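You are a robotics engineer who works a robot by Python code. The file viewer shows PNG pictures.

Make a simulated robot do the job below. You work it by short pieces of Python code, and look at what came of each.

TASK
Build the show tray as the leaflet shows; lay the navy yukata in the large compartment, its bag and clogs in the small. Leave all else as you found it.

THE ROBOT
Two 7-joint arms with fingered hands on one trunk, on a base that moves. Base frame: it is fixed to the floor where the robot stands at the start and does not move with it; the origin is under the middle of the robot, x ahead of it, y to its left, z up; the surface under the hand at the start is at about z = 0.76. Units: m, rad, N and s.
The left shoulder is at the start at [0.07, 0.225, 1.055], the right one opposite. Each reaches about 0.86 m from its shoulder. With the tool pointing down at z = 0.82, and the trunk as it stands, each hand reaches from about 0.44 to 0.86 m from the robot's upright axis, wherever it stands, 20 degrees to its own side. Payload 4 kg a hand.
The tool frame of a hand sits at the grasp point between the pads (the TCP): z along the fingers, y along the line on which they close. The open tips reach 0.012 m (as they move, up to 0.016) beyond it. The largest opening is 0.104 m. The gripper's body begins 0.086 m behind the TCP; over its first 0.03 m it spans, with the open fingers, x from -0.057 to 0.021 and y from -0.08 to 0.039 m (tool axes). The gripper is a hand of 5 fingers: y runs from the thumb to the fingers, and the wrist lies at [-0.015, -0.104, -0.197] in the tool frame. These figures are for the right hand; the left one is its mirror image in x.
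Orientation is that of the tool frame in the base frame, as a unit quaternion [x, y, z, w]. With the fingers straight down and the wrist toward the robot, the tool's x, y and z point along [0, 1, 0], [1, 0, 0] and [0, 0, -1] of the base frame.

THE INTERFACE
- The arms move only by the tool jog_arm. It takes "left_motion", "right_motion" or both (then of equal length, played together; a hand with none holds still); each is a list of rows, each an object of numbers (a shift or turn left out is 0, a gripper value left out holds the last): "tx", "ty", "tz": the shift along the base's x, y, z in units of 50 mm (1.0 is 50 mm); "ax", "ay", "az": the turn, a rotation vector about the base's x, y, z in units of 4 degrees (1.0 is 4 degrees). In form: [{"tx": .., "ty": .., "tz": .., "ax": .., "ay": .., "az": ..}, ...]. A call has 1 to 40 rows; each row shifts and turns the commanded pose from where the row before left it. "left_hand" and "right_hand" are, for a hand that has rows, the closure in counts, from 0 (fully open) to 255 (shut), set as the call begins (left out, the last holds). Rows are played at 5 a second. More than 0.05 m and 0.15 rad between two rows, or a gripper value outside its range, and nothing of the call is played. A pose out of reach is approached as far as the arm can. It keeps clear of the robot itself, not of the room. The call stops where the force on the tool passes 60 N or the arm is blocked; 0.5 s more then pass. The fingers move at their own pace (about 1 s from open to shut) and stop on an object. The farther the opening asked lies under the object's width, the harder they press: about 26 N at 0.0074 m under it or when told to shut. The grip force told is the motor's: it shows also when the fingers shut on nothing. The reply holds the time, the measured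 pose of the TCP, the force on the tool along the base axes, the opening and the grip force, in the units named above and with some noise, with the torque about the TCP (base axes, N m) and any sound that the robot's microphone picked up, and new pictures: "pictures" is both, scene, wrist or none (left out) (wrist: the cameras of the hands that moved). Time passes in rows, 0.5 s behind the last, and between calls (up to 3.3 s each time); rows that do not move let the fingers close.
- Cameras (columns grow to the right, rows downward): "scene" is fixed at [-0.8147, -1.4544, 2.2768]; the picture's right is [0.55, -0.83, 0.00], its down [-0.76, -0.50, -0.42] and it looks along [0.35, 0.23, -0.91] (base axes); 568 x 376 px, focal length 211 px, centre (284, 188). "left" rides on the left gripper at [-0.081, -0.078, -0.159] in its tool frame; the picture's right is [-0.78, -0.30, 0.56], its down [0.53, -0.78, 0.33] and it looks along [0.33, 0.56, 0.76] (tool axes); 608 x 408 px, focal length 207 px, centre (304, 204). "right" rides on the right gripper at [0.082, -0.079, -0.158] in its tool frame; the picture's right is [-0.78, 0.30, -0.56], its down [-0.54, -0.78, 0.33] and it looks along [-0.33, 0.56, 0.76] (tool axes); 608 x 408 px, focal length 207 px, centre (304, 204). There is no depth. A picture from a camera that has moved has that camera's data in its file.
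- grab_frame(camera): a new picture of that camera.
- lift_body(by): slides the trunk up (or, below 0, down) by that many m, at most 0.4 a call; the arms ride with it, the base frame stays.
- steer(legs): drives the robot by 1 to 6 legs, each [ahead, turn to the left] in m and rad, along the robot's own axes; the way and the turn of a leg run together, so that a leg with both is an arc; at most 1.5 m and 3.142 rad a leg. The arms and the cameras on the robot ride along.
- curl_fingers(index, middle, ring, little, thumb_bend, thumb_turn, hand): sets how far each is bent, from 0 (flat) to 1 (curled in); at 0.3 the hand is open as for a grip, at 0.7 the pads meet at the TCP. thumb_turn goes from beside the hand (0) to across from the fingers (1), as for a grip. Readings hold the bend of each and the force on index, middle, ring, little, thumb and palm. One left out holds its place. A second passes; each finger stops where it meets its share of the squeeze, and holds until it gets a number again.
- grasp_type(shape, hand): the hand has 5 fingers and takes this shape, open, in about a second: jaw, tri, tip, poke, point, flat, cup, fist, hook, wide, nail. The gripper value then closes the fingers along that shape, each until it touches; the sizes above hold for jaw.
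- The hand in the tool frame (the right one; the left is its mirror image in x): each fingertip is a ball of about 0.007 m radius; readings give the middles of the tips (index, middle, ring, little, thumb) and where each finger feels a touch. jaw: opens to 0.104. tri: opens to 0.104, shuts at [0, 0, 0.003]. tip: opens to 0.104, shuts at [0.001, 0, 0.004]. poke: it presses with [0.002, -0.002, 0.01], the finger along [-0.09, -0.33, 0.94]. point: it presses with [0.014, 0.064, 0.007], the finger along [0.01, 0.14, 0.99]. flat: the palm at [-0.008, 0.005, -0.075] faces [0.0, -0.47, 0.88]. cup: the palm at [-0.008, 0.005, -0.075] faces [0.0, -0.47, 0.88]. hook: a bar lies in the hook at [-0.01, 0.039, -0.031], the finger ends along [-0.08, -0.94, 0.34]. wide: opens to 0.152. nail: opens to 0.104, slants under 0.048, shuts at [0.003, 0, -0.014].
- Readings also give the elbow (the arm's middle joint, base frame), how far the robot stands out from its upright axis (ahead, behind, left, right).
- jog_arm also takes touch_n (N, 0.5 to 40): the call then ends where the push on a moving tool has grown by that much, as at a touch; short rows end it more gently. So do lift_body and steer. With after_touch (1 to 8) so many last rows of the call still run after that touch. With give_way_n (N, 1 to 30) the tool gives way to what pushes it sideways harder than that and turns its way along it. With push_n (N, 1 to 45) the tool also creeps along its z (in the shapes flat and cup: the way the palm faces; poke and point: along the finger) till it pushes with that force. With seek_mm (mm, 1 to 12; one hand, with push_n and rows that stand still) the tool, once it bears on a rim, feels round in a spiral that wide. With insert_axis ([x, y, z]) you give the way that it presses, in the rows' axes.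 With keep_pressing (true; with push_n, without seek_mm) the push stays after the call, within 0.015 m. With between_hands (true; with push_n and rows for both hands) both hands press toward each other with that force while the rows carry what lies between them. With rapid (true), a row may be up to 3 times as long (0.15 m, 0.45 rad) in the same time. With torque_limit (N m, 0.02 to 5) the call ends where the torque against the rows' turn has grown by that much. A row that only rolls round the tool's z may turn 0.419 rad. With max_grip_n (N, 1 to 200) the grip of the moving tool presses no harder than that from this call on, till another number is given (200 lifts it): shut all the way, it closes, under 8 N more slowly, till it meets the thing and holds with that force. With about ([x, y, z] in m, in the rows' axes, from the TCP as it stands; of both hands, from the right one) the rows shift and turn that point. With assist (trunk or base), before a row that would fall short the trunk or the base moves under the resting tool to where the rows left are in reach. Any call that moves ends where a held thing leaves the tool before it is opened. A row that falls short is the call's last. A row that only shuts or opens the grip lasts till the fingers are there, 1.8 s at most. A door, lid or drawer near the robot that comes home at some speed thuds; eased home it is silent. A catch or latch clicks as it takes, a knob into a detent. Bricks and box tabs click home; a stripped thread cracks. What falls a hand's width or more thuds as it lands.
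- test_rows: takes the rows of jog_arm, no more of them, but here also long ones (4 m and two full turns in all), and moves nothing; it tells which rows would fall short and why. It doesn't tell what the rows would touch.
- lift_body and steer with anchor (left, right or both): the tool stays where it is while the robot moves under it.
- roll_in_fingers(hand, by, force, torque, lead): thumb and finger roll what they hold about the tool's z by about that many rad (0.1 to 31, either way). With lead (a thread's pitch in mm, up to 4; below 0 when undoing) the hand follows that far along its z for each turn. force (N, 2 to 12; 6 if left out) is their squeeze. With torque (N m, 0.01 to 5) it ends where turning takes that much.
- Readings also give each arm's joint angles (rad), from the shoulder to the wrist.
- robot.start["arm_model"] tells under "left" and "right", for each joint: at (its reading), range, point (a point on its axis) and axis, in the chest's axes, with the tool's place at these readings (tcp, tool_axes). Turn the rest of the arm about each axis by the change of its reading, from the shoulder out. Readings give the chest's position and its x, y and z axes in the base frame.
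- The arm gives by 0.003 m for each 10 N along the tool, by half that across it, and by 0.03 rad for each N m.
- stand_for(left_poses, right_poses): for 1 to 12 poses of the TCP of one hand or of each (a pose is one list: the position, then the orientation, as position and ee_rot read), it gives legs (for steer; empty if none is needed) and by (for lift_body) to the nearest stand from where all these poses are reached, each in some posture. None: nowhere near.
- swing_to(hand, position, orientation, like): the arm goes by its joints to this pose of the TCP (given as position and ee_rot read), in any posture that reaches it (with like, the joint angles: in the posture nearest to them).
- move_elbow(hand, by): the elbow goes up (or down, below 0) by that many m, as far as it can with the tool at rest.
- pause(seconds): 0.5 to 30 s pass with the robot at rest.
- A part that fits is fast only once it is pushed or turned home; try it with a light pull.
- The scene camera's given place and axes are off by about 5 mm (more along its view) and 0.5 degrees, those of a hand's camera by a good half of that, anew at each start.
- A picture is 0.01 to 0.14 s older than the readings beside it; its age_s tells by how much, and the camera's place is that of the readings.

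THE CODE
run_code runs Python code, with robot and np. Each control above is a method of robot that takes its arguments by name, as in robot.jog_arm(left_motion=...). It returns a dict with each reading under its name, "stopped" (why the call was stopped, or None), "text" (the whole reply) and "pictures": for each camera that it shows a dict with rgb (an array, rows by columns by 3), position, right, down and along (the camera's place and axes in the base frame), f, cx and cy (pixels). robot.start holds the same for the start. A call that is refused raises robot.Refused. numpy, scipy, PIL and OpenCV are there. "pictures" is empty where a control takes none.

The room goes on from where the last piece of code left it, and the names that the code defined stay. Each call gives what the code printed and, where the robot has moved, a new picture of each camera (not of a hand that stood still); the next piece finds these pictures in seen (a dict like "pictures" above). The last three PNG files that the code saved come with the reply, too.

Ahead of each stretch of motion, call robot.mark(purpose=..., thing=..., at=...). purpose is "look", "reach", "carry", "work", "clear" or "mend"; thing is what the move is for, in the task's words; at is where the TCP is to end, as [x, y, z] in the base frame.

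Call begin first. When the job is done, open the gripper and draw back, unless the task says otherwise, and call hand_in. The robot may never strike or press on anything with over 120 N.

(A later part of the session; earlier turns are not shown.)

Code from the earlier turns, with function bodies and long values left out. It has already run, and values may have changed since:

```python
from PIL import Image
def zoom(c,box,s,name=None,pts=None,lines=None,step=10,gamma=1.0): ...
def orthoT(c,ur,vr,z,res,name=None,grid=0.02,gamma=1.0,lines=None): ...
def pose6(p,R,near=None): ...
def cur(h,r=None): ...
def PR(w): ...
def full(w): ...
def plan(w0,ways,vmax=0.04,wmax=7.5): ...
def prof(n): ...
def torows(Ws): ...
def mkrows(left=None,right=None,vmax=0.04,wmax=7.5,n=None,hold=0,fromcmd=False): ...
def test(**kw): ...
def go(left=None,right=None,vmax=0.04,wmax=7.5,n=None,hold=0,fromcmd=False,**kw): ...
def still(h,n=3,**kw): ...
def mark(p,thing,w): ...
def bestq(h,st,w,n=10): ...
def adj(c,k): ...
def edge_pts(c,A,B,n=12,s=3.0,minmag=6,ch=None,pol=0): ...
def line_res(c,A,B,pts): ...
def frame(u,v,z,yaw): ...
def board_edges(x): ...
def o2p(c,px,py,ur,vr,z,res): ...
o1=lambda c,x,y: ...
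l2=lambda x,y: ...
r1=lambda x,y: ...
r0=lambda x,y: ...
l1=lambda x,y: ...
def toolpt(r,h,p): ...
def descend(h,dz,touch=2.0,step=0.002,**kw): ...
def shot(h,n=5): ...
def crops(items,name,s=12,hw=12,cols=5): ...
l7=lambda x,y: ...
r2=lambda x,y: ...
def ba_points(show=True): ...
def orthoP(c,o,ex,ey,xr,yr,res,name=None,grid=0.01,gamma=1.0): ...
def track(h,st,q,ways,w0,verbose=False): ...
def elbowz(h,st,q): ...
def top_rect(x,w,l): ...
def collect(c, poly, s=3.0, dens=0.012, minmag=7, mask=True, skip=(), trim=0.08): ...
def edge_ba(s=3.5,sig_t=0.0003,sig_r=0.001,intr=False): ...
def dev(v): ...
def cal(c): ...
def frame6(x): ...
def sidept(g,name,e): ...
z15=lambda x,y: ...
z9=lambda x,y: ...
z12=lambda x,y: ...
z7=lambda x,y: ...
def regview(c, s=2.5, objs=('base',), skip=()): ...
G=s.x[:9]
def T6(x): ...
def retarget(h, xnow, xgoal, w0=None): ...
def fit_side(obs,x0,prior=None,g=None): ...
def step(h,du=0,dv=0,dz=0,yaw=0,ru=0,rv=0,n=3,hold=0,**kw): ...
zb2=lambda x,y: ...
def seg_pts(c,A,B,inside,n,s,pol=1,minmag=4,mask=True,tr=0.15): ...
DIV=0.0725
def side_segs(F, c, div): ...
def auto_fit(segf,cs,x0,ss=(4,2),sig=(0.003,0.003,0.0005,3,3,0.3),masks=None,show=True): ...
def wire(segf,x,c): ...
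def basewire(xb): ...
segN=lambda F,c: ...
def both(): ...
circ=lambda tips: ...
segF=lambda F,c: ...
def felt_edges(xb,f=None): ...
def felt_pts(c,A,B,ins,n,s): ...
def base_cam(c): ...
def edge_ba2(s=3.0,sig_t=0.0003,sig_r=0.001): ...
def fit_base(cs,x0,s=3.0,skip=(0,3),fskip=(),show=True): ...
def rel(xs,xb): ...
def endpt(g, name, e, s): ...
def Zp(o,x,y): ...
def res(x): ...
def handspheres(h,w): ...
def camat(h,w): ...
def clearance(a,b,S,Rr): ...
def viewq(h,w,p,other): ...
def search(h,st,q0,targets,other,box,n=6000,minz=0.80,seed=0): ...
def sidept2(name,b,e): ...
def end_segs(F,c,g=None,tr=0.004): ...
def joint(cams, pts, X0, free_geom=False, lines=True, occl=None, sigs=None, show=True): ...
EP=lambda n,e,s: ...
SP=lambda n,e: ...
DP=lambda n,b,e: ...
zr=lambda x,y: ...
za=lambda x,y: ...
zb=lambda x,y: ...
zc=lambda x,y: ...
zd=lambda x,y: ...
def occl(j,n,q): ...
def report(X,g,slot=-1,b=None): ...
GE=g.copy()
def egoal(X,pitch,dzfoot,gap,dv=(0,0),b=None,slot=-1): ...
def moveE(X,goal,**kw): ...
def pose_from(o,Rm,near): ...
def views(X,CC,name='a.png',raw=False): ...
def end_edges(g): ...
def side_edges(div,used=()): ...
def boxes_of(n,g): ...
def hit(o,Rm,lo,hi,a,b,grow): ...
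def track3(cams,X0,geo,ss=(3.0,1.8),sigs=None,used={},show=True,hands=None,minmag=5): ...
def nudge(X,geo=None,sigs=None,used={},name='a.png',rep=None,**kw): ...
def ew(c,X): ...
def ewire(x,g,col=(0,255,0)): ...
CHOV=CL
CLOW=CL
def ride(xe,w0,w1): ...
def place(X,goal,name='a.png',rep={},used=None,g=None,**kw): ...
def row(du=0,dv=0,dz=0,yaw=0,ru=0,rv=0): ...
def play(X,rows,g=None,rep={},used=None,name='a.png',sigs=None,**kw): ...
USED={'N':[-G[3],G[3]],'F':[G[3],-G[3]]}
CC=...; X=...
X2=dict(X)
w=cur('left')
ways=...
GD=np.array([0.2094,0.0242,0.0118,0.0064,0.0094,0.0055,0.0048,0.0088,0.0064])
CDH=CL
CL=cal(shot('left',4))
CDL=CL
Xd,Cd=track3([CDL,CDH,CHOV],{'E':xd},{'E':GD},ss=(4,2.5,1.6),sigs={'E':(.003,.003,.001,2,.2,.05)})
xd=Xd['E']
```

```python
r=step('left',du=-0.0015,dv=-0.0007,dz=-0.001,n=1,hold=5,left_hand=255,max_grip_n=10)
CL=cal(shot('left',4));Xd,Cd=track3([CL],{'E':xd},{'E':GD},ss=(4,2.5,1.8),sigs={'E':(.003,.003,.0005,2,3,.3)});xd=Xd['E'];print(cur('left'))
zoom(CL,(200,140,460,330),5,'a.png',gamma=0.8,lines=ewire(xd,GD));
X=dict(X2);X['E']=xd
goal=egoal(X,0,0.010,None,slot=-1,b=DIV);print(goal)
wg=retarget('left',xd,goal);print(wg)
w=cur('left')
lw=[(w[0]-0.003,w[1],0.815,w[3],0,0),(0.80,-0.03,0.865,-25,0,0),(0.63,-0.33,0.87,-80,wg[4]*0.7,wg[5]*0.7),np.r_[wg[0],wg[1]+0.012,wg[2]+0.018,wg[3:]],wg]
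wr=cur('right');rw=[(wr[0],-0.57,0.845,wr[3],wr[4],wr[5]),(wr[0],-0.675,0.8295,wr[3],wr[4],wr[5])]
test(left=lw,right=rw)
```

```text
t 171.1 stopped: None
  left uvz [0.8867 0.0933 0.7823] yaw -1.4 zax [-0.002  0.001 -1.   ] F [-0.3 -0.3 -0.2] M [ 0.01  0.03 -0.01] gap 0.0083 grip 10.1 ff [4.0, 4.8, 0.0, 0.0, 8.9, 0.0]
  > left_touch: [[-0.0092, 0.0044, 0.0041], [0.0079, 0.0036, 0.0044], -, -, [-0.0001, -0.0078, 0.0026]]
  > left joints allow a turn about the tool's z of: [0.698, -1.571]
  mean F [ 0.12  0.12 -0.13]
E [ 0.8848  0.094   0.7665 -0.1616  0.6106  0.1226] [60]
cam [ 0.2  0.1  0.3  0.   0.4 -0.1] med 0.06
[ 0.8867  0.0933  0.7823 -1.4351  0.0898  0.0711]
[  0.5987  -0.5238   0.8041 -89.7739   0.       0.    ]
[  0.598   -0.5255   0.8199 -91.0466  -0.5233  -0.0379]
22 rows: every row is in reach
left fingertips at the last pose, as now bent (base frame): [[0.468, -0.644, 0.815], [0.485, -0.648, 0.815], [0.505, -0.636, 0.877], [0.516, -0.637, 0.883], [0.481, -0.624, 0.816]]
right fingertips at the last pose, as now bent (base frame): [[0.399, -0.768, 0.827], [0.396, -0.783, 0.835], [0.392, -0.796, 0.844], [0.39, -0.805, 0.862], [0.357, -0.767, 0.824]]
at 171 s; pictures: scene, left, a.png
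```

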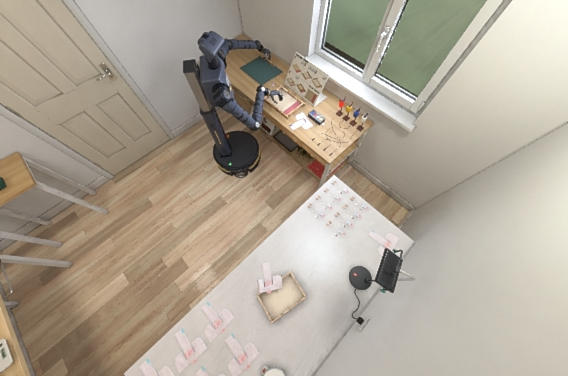

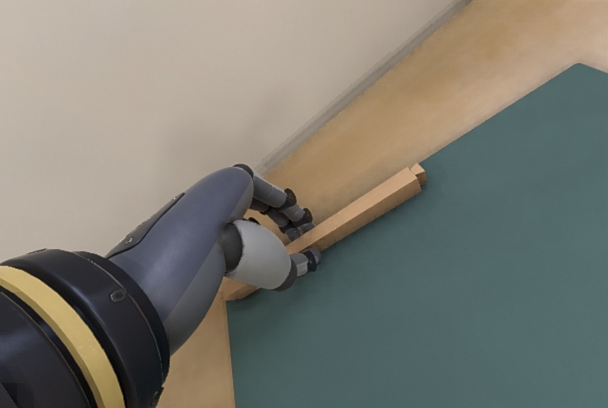

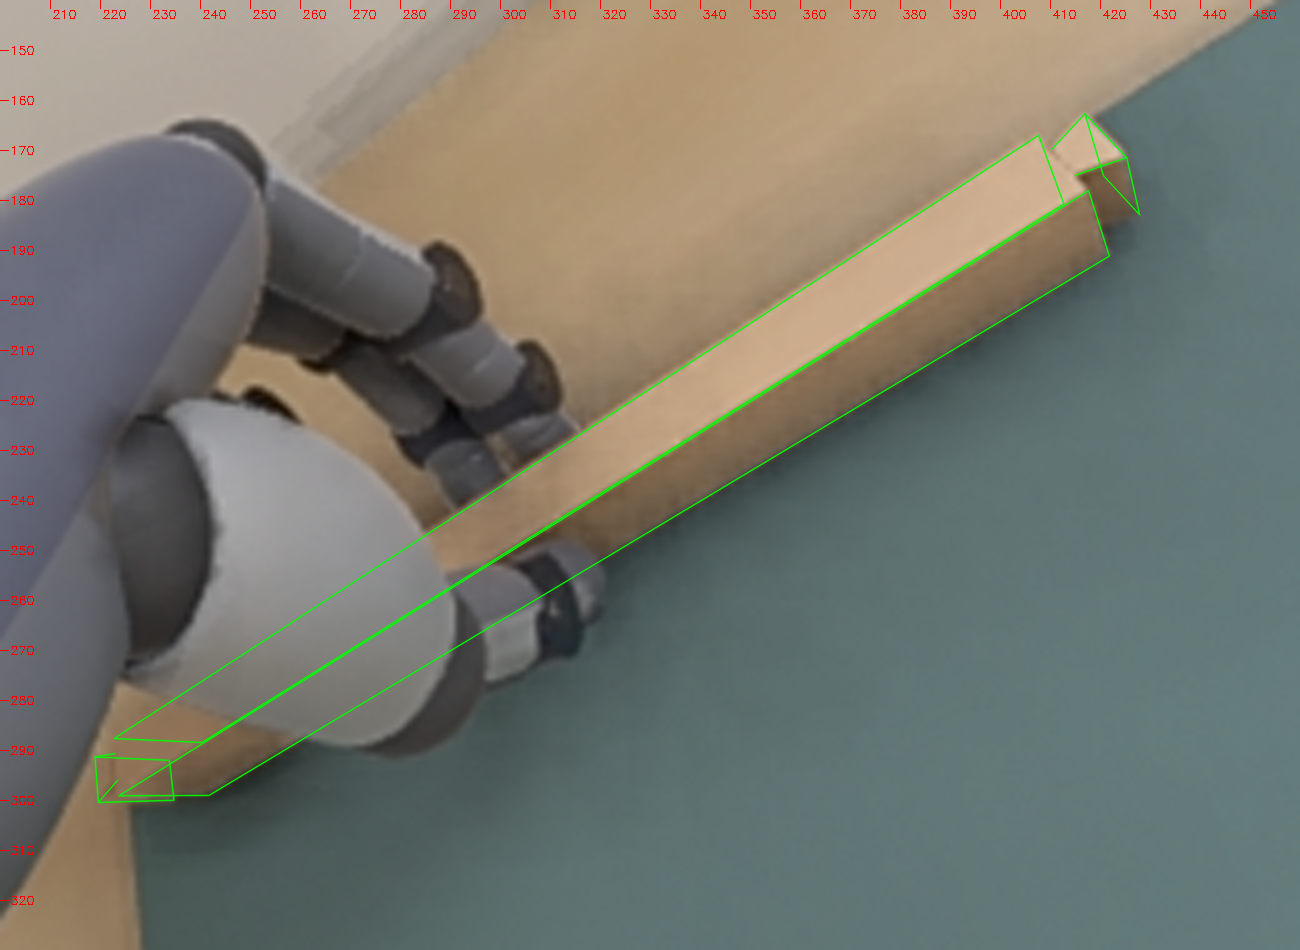

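```python
GEND=GE.copy();GE=GD
mark('carry','divider',wg[:3])
w0=cur('left');r=go(left=lw,right=rw,vmax=0.04,wmax=6.5)
X['E']=ride(xd,w0,cur('left'));Xpred=dict(X)
CL,CR=both();RD=dict(slot=-1,b=DIV)
X,CC=track3([CL,CR],X,{'E':GD},ss=(5,3,1.8),used=USED,sigs={'E':(.003,.003,.003,2,3,2),'N':(.0015,.0015,.0005,.4,.1,.02),'F':(.0015,.0015,.0005,.4,.1,.02)});report(X,GD,**RD);views(X,CC,'a.png')
zoom(CC[1],(10,0,290,170),5,'b.png',gamma=0.9,lines=ewire(X['E'],GD));
```

```text
t 175.9 stopped: None
  left uvz [ 0.6006 -0.5255  0.8204] yaw -91.1 zax [-0.001 -0.01  -1.   ] F [-0.4 -0.3 -0.4] M [-0.02  0.02  0.02] gap 0.007 grip 9.9 ff [4.9, 4.5, 0.0, 0.0, 9.4, 0.0]
  right uvz [ 0.527  -0.676   0.8292] yaw 2.7 zax [ 0.163 -0.418 -0.894] F [ 0.4  0.1 -0.2] M [-0.01 -0.01 -0.05] gap 0.0288 grip 0.1 ff [0.1, 0.0, 0.1, 0.0, 0.0, 0.0]
  > left_touch: [[-0.0082, 0.0041, 0.0045], [0.0089, 0.0041, 0.0032], -, -, [-0.0008, -0.0082, 0.0031]]
  > left joints allow a turn about the tool's z of: [0.873, -2.269]
  > right joints allow a turn about the tool's z of: [2.269, -3.316]
Traceback (most recent call last):
  File "code117", line 6, in <module>
    X,CC=track3([CL,CR],X,{'E':GD},ss=(5,3,1.8),used=USED,sigs={'E':(.003,.003,.003,2,3,2),'N':(.0015,.0015,.0005,.4,.1,.02),'F':(.0015,.0015,.0005,.4,.1,.02)});report(X,GD,**RD);views(X,CC,'a.png')
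         ~~~~~~^^^^^^^^^^^^^^^^^^^^^^^^^^^^^^^^^^^^^^^^^^^^^^^^^^^^^^^^^^^^^^^^^^^^^^^^^^^^^^^^^^^^^^^^^^^^^^^^^^^^^^^^^^^^^^^^^^^^^^^^^^^^^^^^^^^^^^^^^^^^^^^^^
  File "code80", line 31, in track3
    HS={h:handspheres(h,cur(h)) for h in ('left','right')} if hands is None else hands
                        ~~~^^^
  File "code12", line 13, in cur
    w=pose6(np.array(r[h+'_position']),Rot.from_quat(r[h+'_ee_rot']).as_matrix(),YAW[h]); YAW[h]=w[3]; return w
  File "code12", line 5, in pose6
    M=RD.T@Rz(-TH)@R   # = Rz(-yaw about tool z) Ry(ty) Rx(tx)
      ^^^^
AttributeError: 'dict' object has no attribute 'T'
at 176 s; pictures: scene, right, left
```

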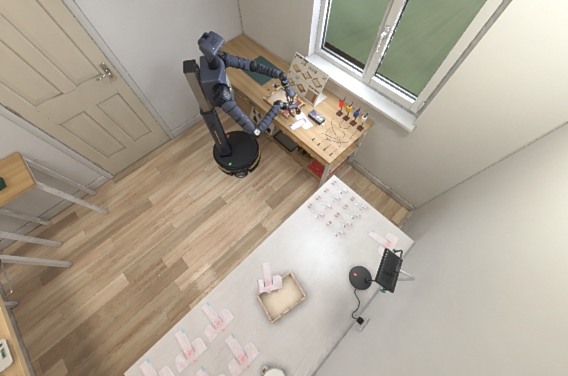

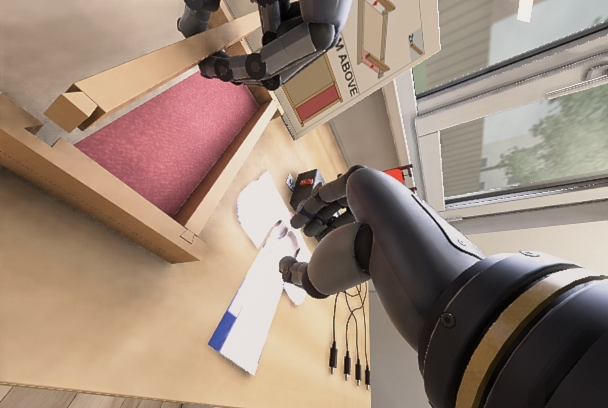

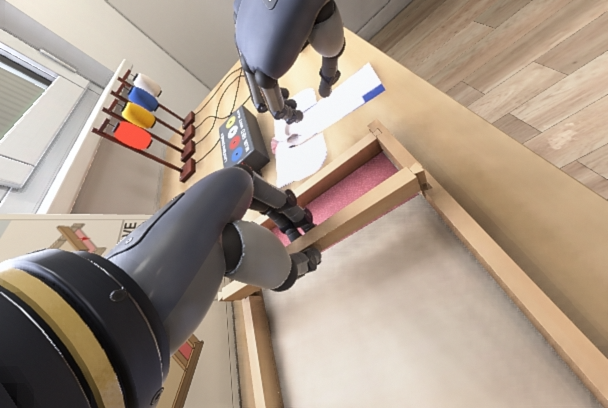

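```python
import linecache
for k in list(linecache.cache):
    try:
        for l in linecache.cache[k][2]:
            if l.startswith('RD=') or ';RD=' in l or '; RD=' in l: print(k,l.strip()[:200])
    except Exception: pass
RD=np.array([[0,1,0],[1,0,0],[0,0,-1.]]);REPD=dict(slot=-1,b=DIV);print(cur('left'),cur('right'))
X,CC=track3([CL,CR],Xpred,{'E':GD},ss=(5,3,1.8),used=USED,sigs={'E':(.003,.003,.003,2,3,2),'N':(.0015,.0015,.0005,.4,.1,.02),'F':(.0015,.0015,.0005,.4,.1,.02)});report(X,GD,**REPD);views(X,CC,'a.png')
zoom(CC[1],(10,0,290,170),5,'b.png',gamma=0.9,lines=ewire(X['E'],GD));
```

```text
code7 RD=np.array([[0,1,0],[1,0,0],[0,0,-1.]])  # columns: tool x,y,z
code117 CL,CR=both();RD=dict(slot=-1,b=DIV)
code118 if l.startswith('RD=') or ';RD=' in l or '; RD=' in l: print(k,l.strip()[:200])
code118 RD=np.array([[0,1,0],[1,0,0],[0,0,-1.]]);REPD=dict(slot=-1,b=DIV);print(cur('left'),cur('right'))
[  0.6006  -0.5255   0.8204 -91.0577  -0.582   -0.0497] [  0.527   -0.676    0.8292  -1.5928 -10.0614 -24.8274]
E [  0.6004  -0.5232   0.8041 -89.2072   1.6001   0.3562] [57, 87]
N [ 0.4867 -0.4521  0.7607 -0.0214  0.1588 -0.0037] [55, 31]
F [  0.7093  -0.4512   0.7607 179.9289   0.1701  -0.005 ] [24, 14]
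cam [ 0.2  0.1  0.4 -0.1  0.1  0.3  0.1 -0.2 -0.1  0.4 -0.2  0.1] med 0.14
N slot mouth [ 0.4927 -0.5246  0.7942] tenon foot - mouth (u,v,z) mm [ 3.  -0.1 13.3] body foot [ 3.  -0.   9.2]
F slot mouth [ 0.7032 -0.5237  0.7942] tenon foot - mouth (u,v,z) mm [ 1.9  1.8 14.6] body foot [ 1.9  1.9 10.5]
at 176 s; pictures: a.png, b.png
```

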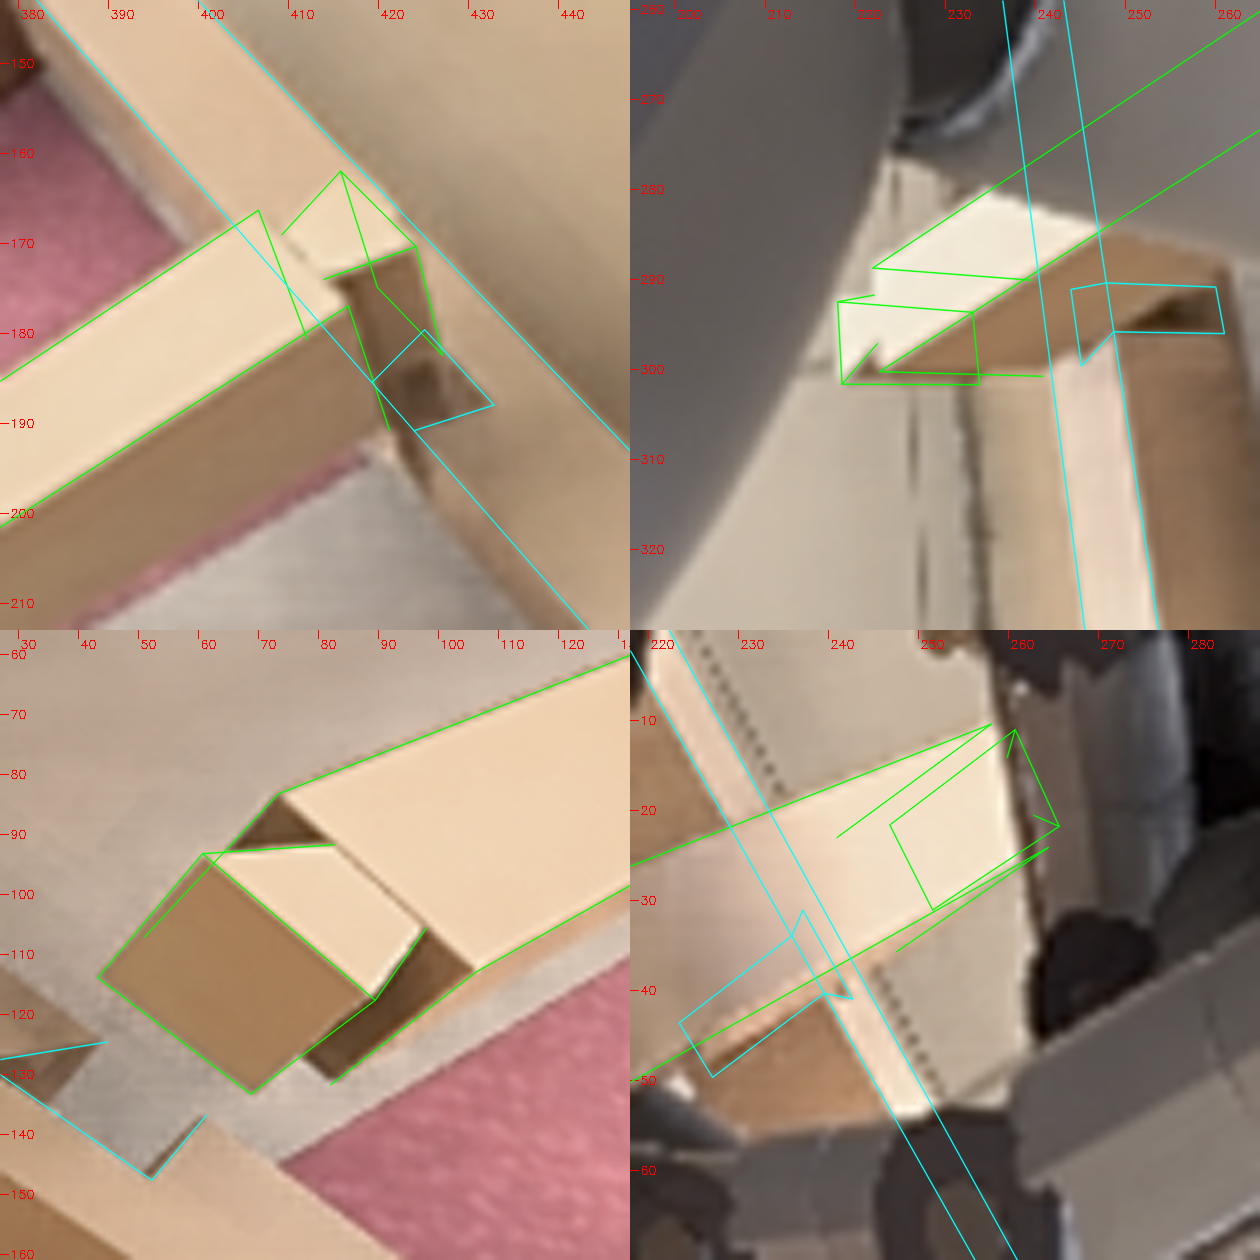

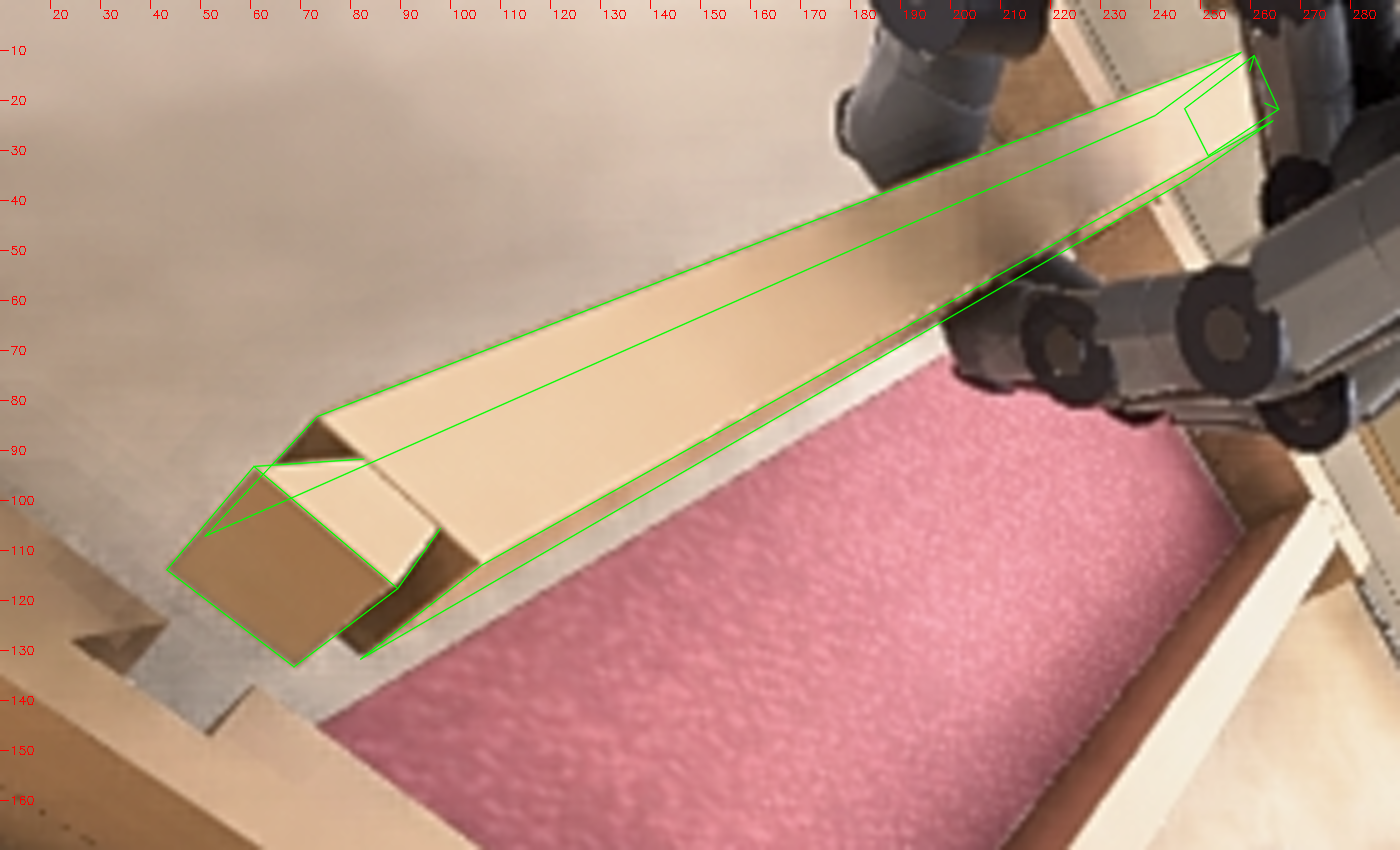

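```python
mark('work','divider: slide down into the slots at the red end',(0.598,-0.525,0.786))
goal=egoal(X,0.45,0.0012,None,slot=-1,b=DIV);print(goal)
X,CC=place(X,goal,rep=REPD,n=4,touch_n=3)
```

```text
[  0.5979  -0.5241   0.7963 -89.7498   0.       0.45  ]
t 177.2 stopped: None
  left uvz [ 0.5966 -0.5257  0.8113] yaw -91.5 zax [-0.001 -0.032 -0.999] F [ 0.1 -0.5 -0.2] M [ 0.   -0.01  0.01] gap 0.007 grip 9.4 ff [4.9, 4.6, 0.1, 0.1, 9.3, 0.0]
  > left_touch: [[-0.0084, 0.0032, 0.004], [0.0076, 0.0037, 0.0044], -, -, [-0.0011, -0.0083, 0.0029]]
  > left joints allow a turn about the tool's z of: [1.047, -2.269]
E [  0.5972  -0.5241   0.7955 -89.4997   0.1413   0.4761] [59, 79]
N [ 0.4869 -0.4519  0.7608 -0.0355  0.1607 -0.0042] [50, 26]
F [  0.7096  -0.4512   0.7608 179.9356   0.1734  -0.0048] [23, 16]
cam [ 0.5 -0.3  0.4  0.8  0.9  0.4  0.1 -0.4 -0.1  1.1 -0.3 -0.2] med 0.14
N slot mouth [ 0.4929 -0.5244  0.7943] tenon foot - mouth (u,v,z) mm [-0.4 -0.6  4.5] body foot [-0.3 -0.6  0.4]
F slot mouth [ 0.7035 -0.5237  0.7943] tenon foot - mouth (u,v,z) mm [-1.6  0.5  6.2] body foot [-1.6  0.5  2.1]
at 177 s; pictures: scene, left, a.png
```

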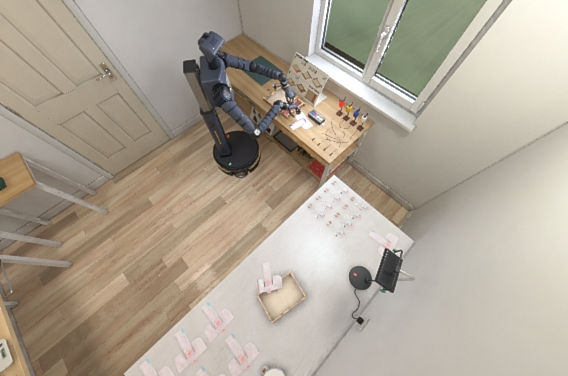

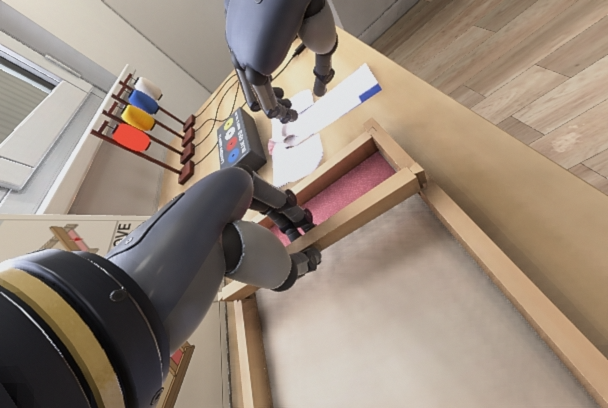

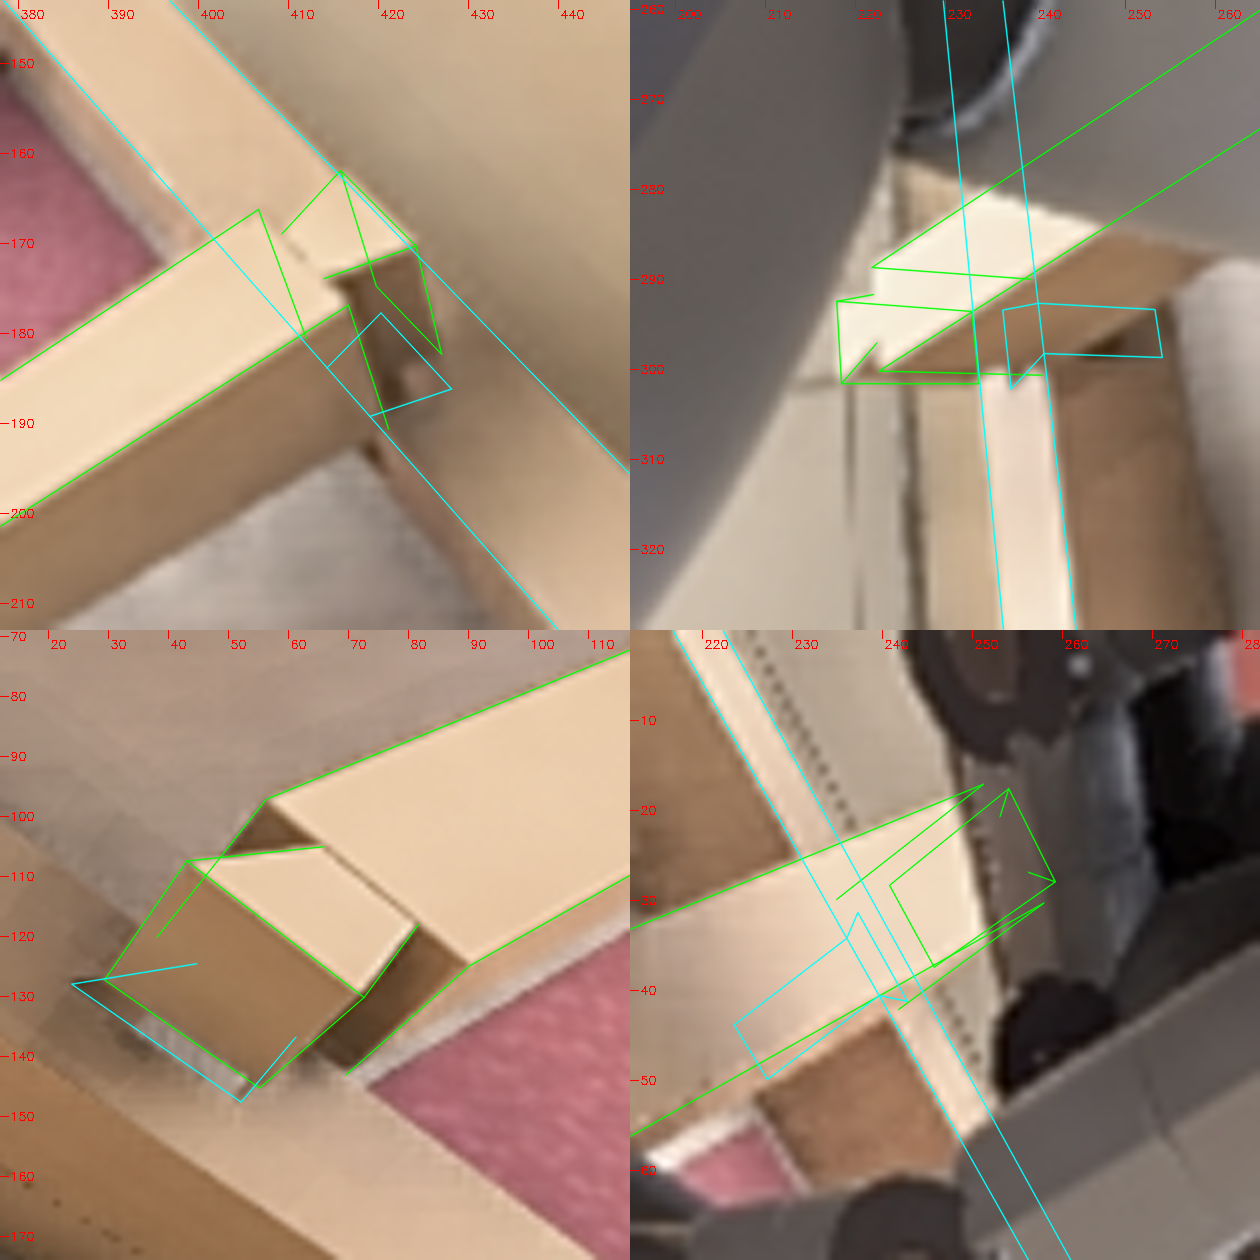

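```python
X,CC=play(X,[row(du=0.0009,dv=0.0001,yaw=-0.3),row(dz=-0.0016),row(dz=-0.0018)],rep=REPD,touch_n=2.5)
```

```text
t 178.2 stopped: None
  left uvz [ 0.5975 -0.5266  0.809 ] yaw -92.1 zax [-0.001 -0.032 -0.999] F [ 0.1  1.3 -0.3] M [-0.01  0.01  0.03] gap 0.0057 grip 10.2 ff [4.9, 3.9, 0.1, 0.0, 8.9, 0.0]
  > left_touch: [[-0.0086, 0.0044, 0.0034], [0.0092, 0.0034, 0.004], -, -, [-0.001, -0.008, 0.0022]]
  > left joints allow a turn about the tool's z of: [1.047, -2.269]
E [  0.5978  -0.5245   0.7928 -90.4682   0.328   -0.9485] [60, 85]
N [ 0.4868 -0.4521  0.7609 -0.0329  0.1627 -0.0059] [48, 28]
F [  0.7095  -0.4516   0.7609 179.9246   0.179   -0.0047] [22, 16]
cam [ 0.3  0.3  0.4 -0.5  0.5  0.8  0.2 -0.1 -0.1  0.6 -0.1 -0.1] med 0.10
N slot mouth [ 0.4927 -0.5246  0.7943] tenon foot - mouth (u,v,z) mm [0.5 0.9 4.2] body foot [0.4 0.9 0.1]
F slot mouth [ 0.7034 -0.5241  0.7943] tenon foot - mouth (u,v,z) mm [-0.9 -1.3  0.8] body foot [-1.  -1.3 -3.3]
at 178 s; pictures: scene, a.png
```

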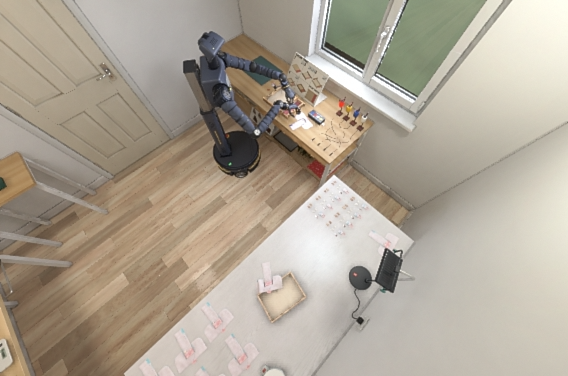

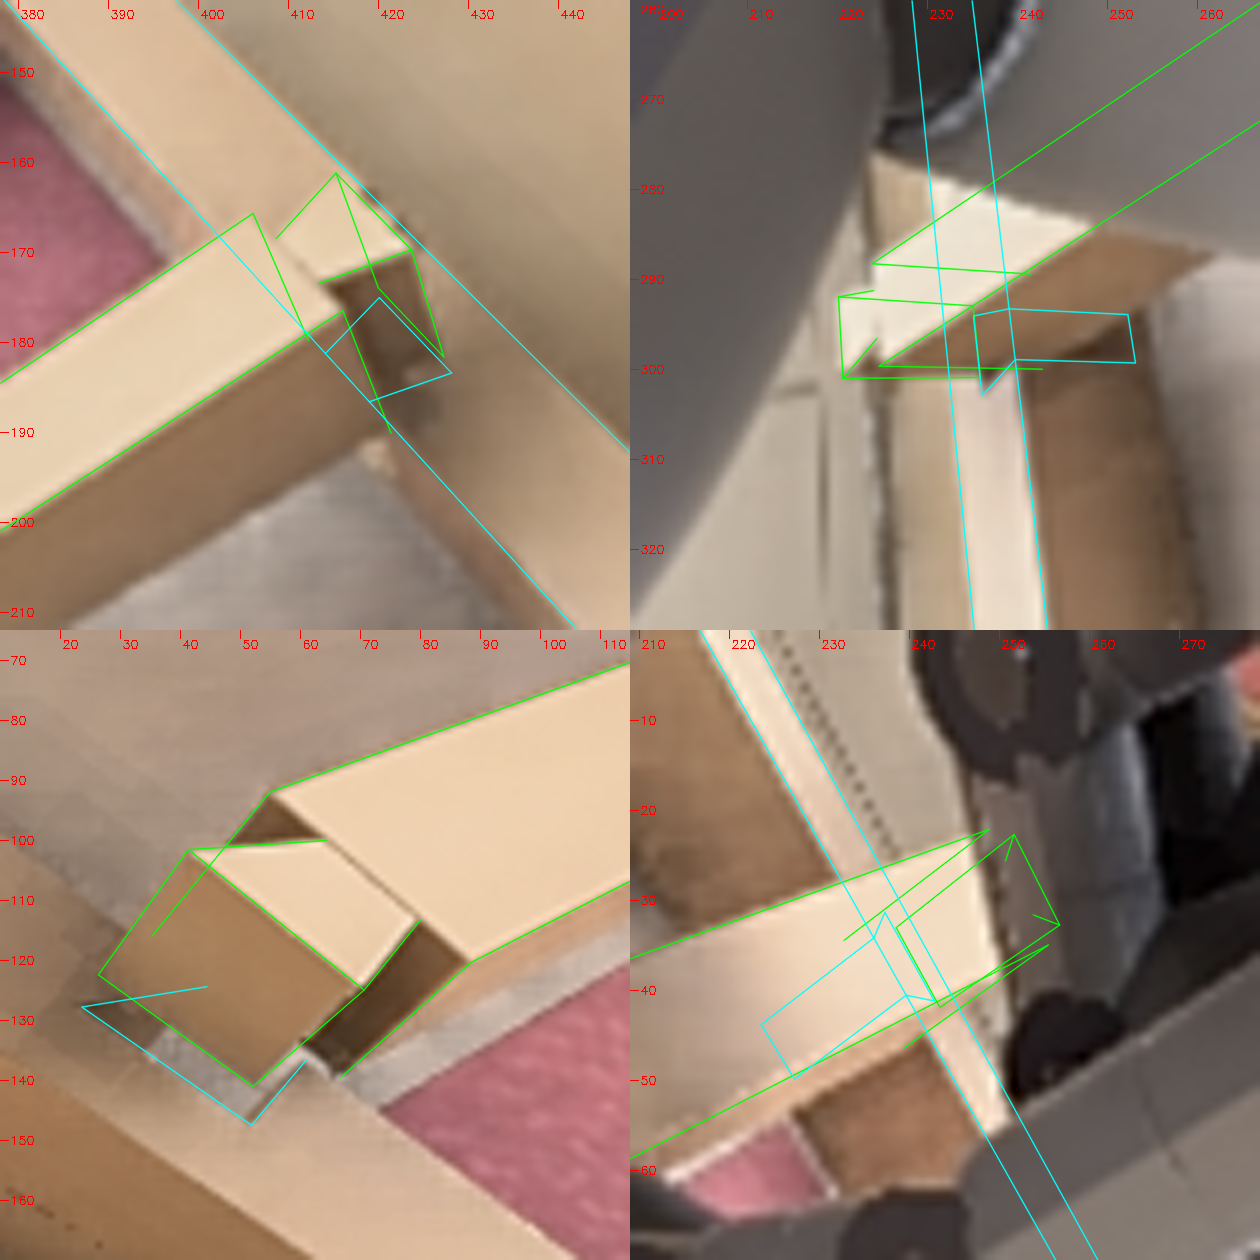

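```python
X,CC=play(X,[row(du=0.0005,dv=0.0002,yaw=0.3,dz=0.0002),row(du=0.0001,yaw=0.25,rv=-0.7,dz=-0.0002)],rep=REPD)
```

```text
t 178.8 stopped: None
  left uvz [ 0.598  -0.5265  0.8086] yaw -91.4 zax [ 0.011 -0.031 -0.999] F [ 0.3  0.3 -0.2] M [0.03 0.01 0.  ] gap 0.0057 grip 10.2 ff [4.9, 4.0, 0.0, 0.0, 8.9, 0.1]
  > left_touch: [[-0.0093, 0.0044, 0.0041], [0.0084, 0.0044, 0.0043], -, -, [-0.0013, -0.0073, 0.003]]
  > left joints allow a turn about the tool's z of: [1.047, -2.269]
E [  0.5986  -0.5242   0.7922 -89.9582   0.3842  -0.4937] [62, 81]
N [ 0.4869 -0.4521  0.7608 -0.0271  0.1638 -0.0055] [49, 27]
F [  0.7094  -0.4513   0.7608 179.9085   0.1892  -0.0045] [21, 17]
cam [ 0.2 -0.4  0.2  1.   0.3  0.2  0.1 -0.4 -0.1  0.7 -0.4 -0.1] med 0.17
N slot mouth [ 0.4928 -0.5246  0.7943] tenon foot - mouth (u,v,z) mm [1.1 0.3 2.9] body foot [ 1.1  0.3 -1.2]
F slot mouth [ 0.7033 -0.5238  0.7943] tenon foot - mouth (u,v,z) mm [ 0.  -0.3  1.1] body foot [-0.  -0.3 -3. ]
at 179 s; pictures: scene, a.png
```

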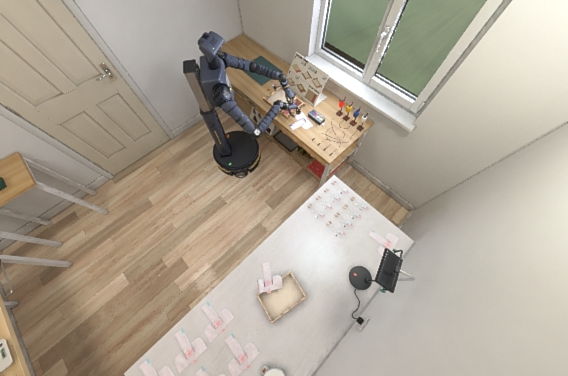

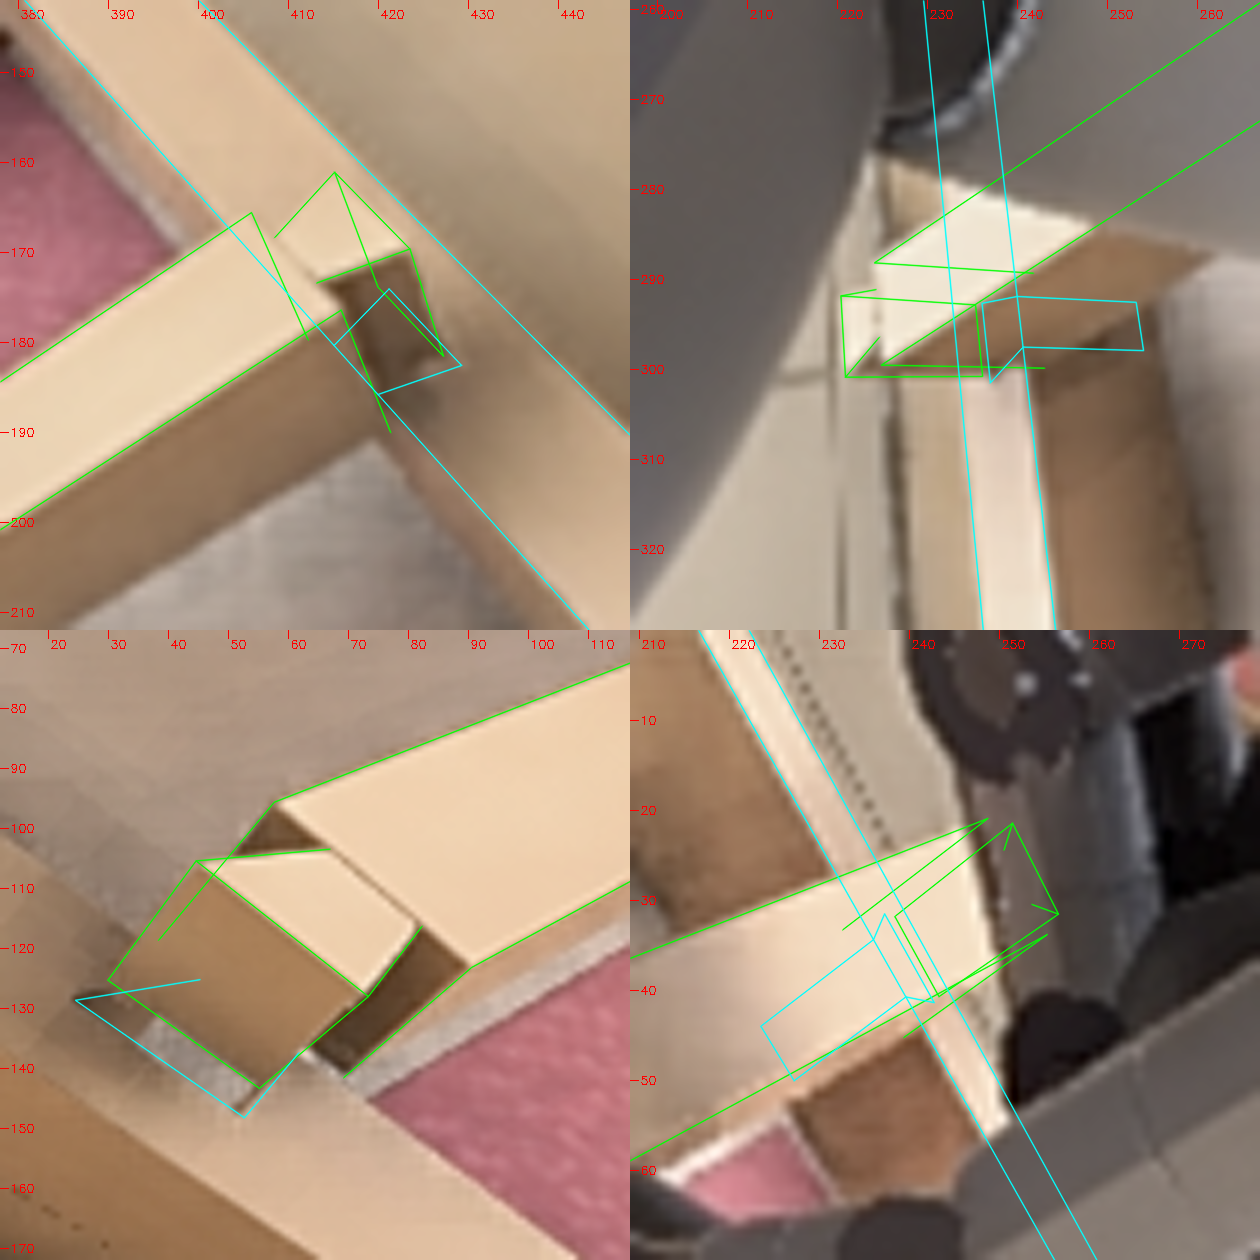

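```python
X,CC=play(X,[row(du=-0.0004,yaw=0.16,dz=-0.0005,rv=-0.2),row(du=-0.0001,dz=-0.0015,rv=-0.2),row(dz=-0.002),row(dz=-0.002)],rep=REPD,touch_n=3)
```

```text
t 180.0 stopped: None
  left uvz [ 0.5982 -0.5258  0.8032] yaw -91.5 zax [ 0.015 -0.037 -0.999] F [0.4 0.8 0.7] M [-0.    0.02 -0.02] gap 0.006 grip 9.9 ff [4.7, 3.9, 0.1, 0.1, 9.3, 0.1]
  > left_touch: [[-0.009, 0.0041, 0.0036], [0.009, 0.0037, 0.0035], -, -, [-0.0014, -0.0076, 0.0032]]
  > left joints allow a turn about the tool's z of: [1.047, -2.269]
E [  0.5984  -0.524    0.7862 -89.8369   0.3511  -1.0503] [60, 77]
N [ 0.4866 -0.452   0.7609 -0.0168  0.1669 -0.0051] [50, 26]
F [  0.7094  -0.4514   0.7609 179.8911   0.199   -0.0045] [19, 15]
cam [-0.   0.1  0.6  0.3  0.   0.7  0.1 -0.1 -0.4  1.1 -0.2 -0.4] med 0.17
N slot mouth [ 0.4925 -0.5245  0.7944] tenon foot - mouth (u,v,z) mm [ 1.3  0.1 -2.1] body foot [ 1.2  0.2 -6.2]
F slot mouth [ 0.7032 -0.5239  0.7944] tenon foot - mouth (u,v,z) mm [-0.1  0.2 -5.9] body foot [ -0.1   0.2 -10. ]
at 180 s; pictures: scene, left, a.png
```

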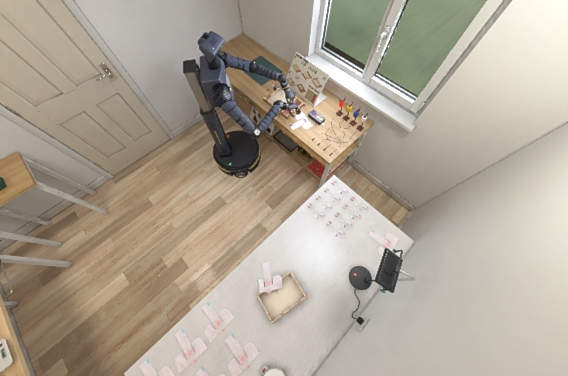

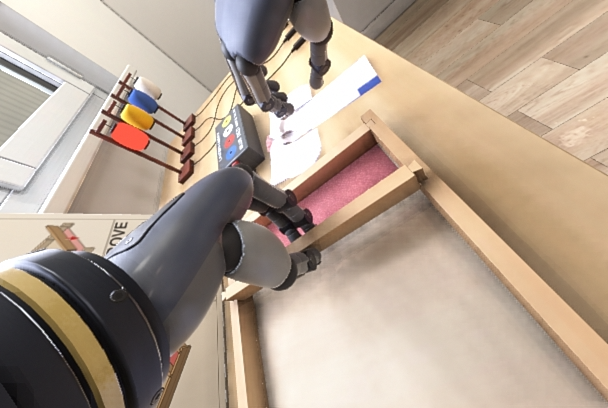

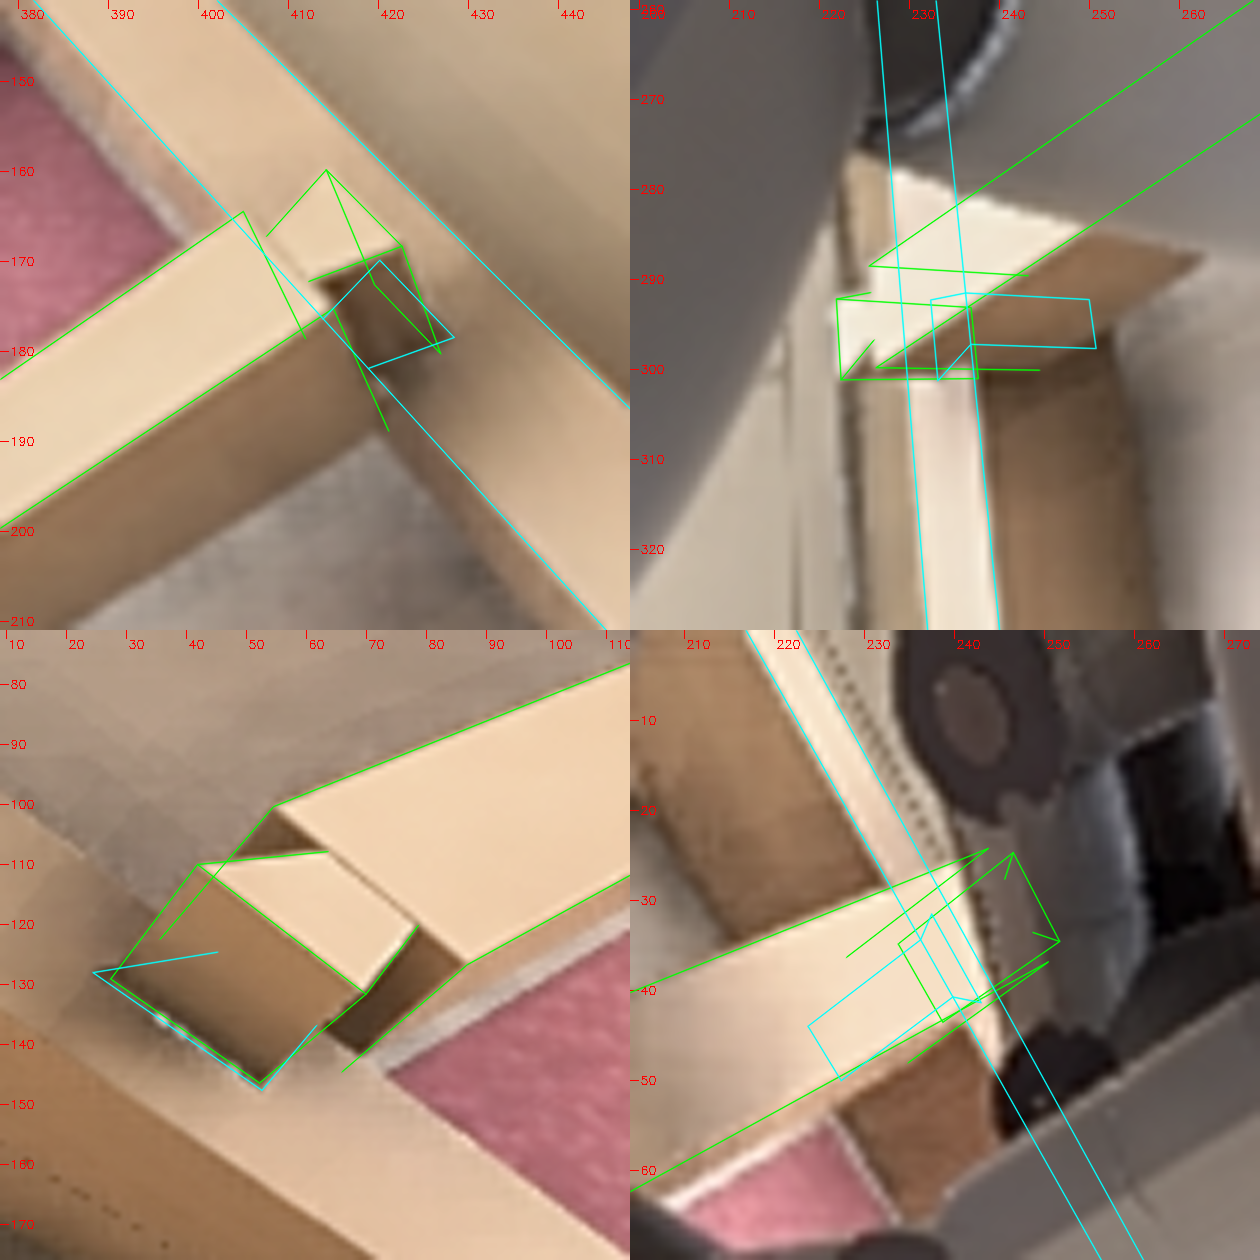

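```python
USED={'N':[-G[3],G[3],-DIV],'F':[G[3],-G[3],DIV]}
X,CC=play(X,[row(du=-0.0007,dz=-0.001,rv=-0.3),row(du=-0.0001,dz=-0.0025,rv=-0.35),row(dz=-0.003,rv=-0.2),row(dz=-0.003),row(dz=-0.003),row(dz=-0.003)]+[row(dz=-0.0018)]*3+[row()]*2,rep=REPD,touch_n=10,sigs={'E':(.002,.002,.002,1,.4,1)})
views(X,CC,'b.png',raw=True)
```

```text
t 182.4 stopped: None
  left uvz [ 0.5972 -0.5269  0.7855] yaw -91.4 zax [ 0.035 -0.033 -0.999] F [0.4 2.4 7.9] M [ 0.02 -0.01 -0.01] gap 0.006 grip 10.2 ff [4.9, 4.2, 0.0, 0.0, 10.9, 0.0]
  > left_touch: [[-0.0084, 0.0038, 0.0036], [0.0095, 0.0041, 0.004], -, -, [-0.0008, -0.0087, 0.0034]]
  > left joints allow a turn about the tool's z of: [0.873, -2.094]
  mean F [-0.04  1.32  6.61]
E [  0.5978  -0.5247   0.7694 -89.8002   0.4161  -0.121 ] [30, 49]
N [ 0.4867 -0.4521  0.7609 -0.0867  0.1729 -0.004 ] [51, 24]
F [  0.7086  -0.4519   0.7609 179.8504   0.2088  -0.0046] [19, 11]
cam [ 0.1 -0.3  0.1  0.8 -0.1  0.6 -0.1 -0.5  0.   1.3 -0.4 -0.1] med 0.15
N slot mouth [ 0.4926 -0.5246  0.7944] tenon foot - mouth (u,v,z) mm [  0.5  -0.5 -20.6] body foot [  0.5  -0.5 -24.7]
F slot mouth [ 0.7024 -0.5244  0.7943] tenon foot - mouth (u,v,z) mm [  0.    0.1 -21.1] body foot [  0.    0.1 -25.2]
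at 182 s; pictures: scene, left, a.png, b.png
```

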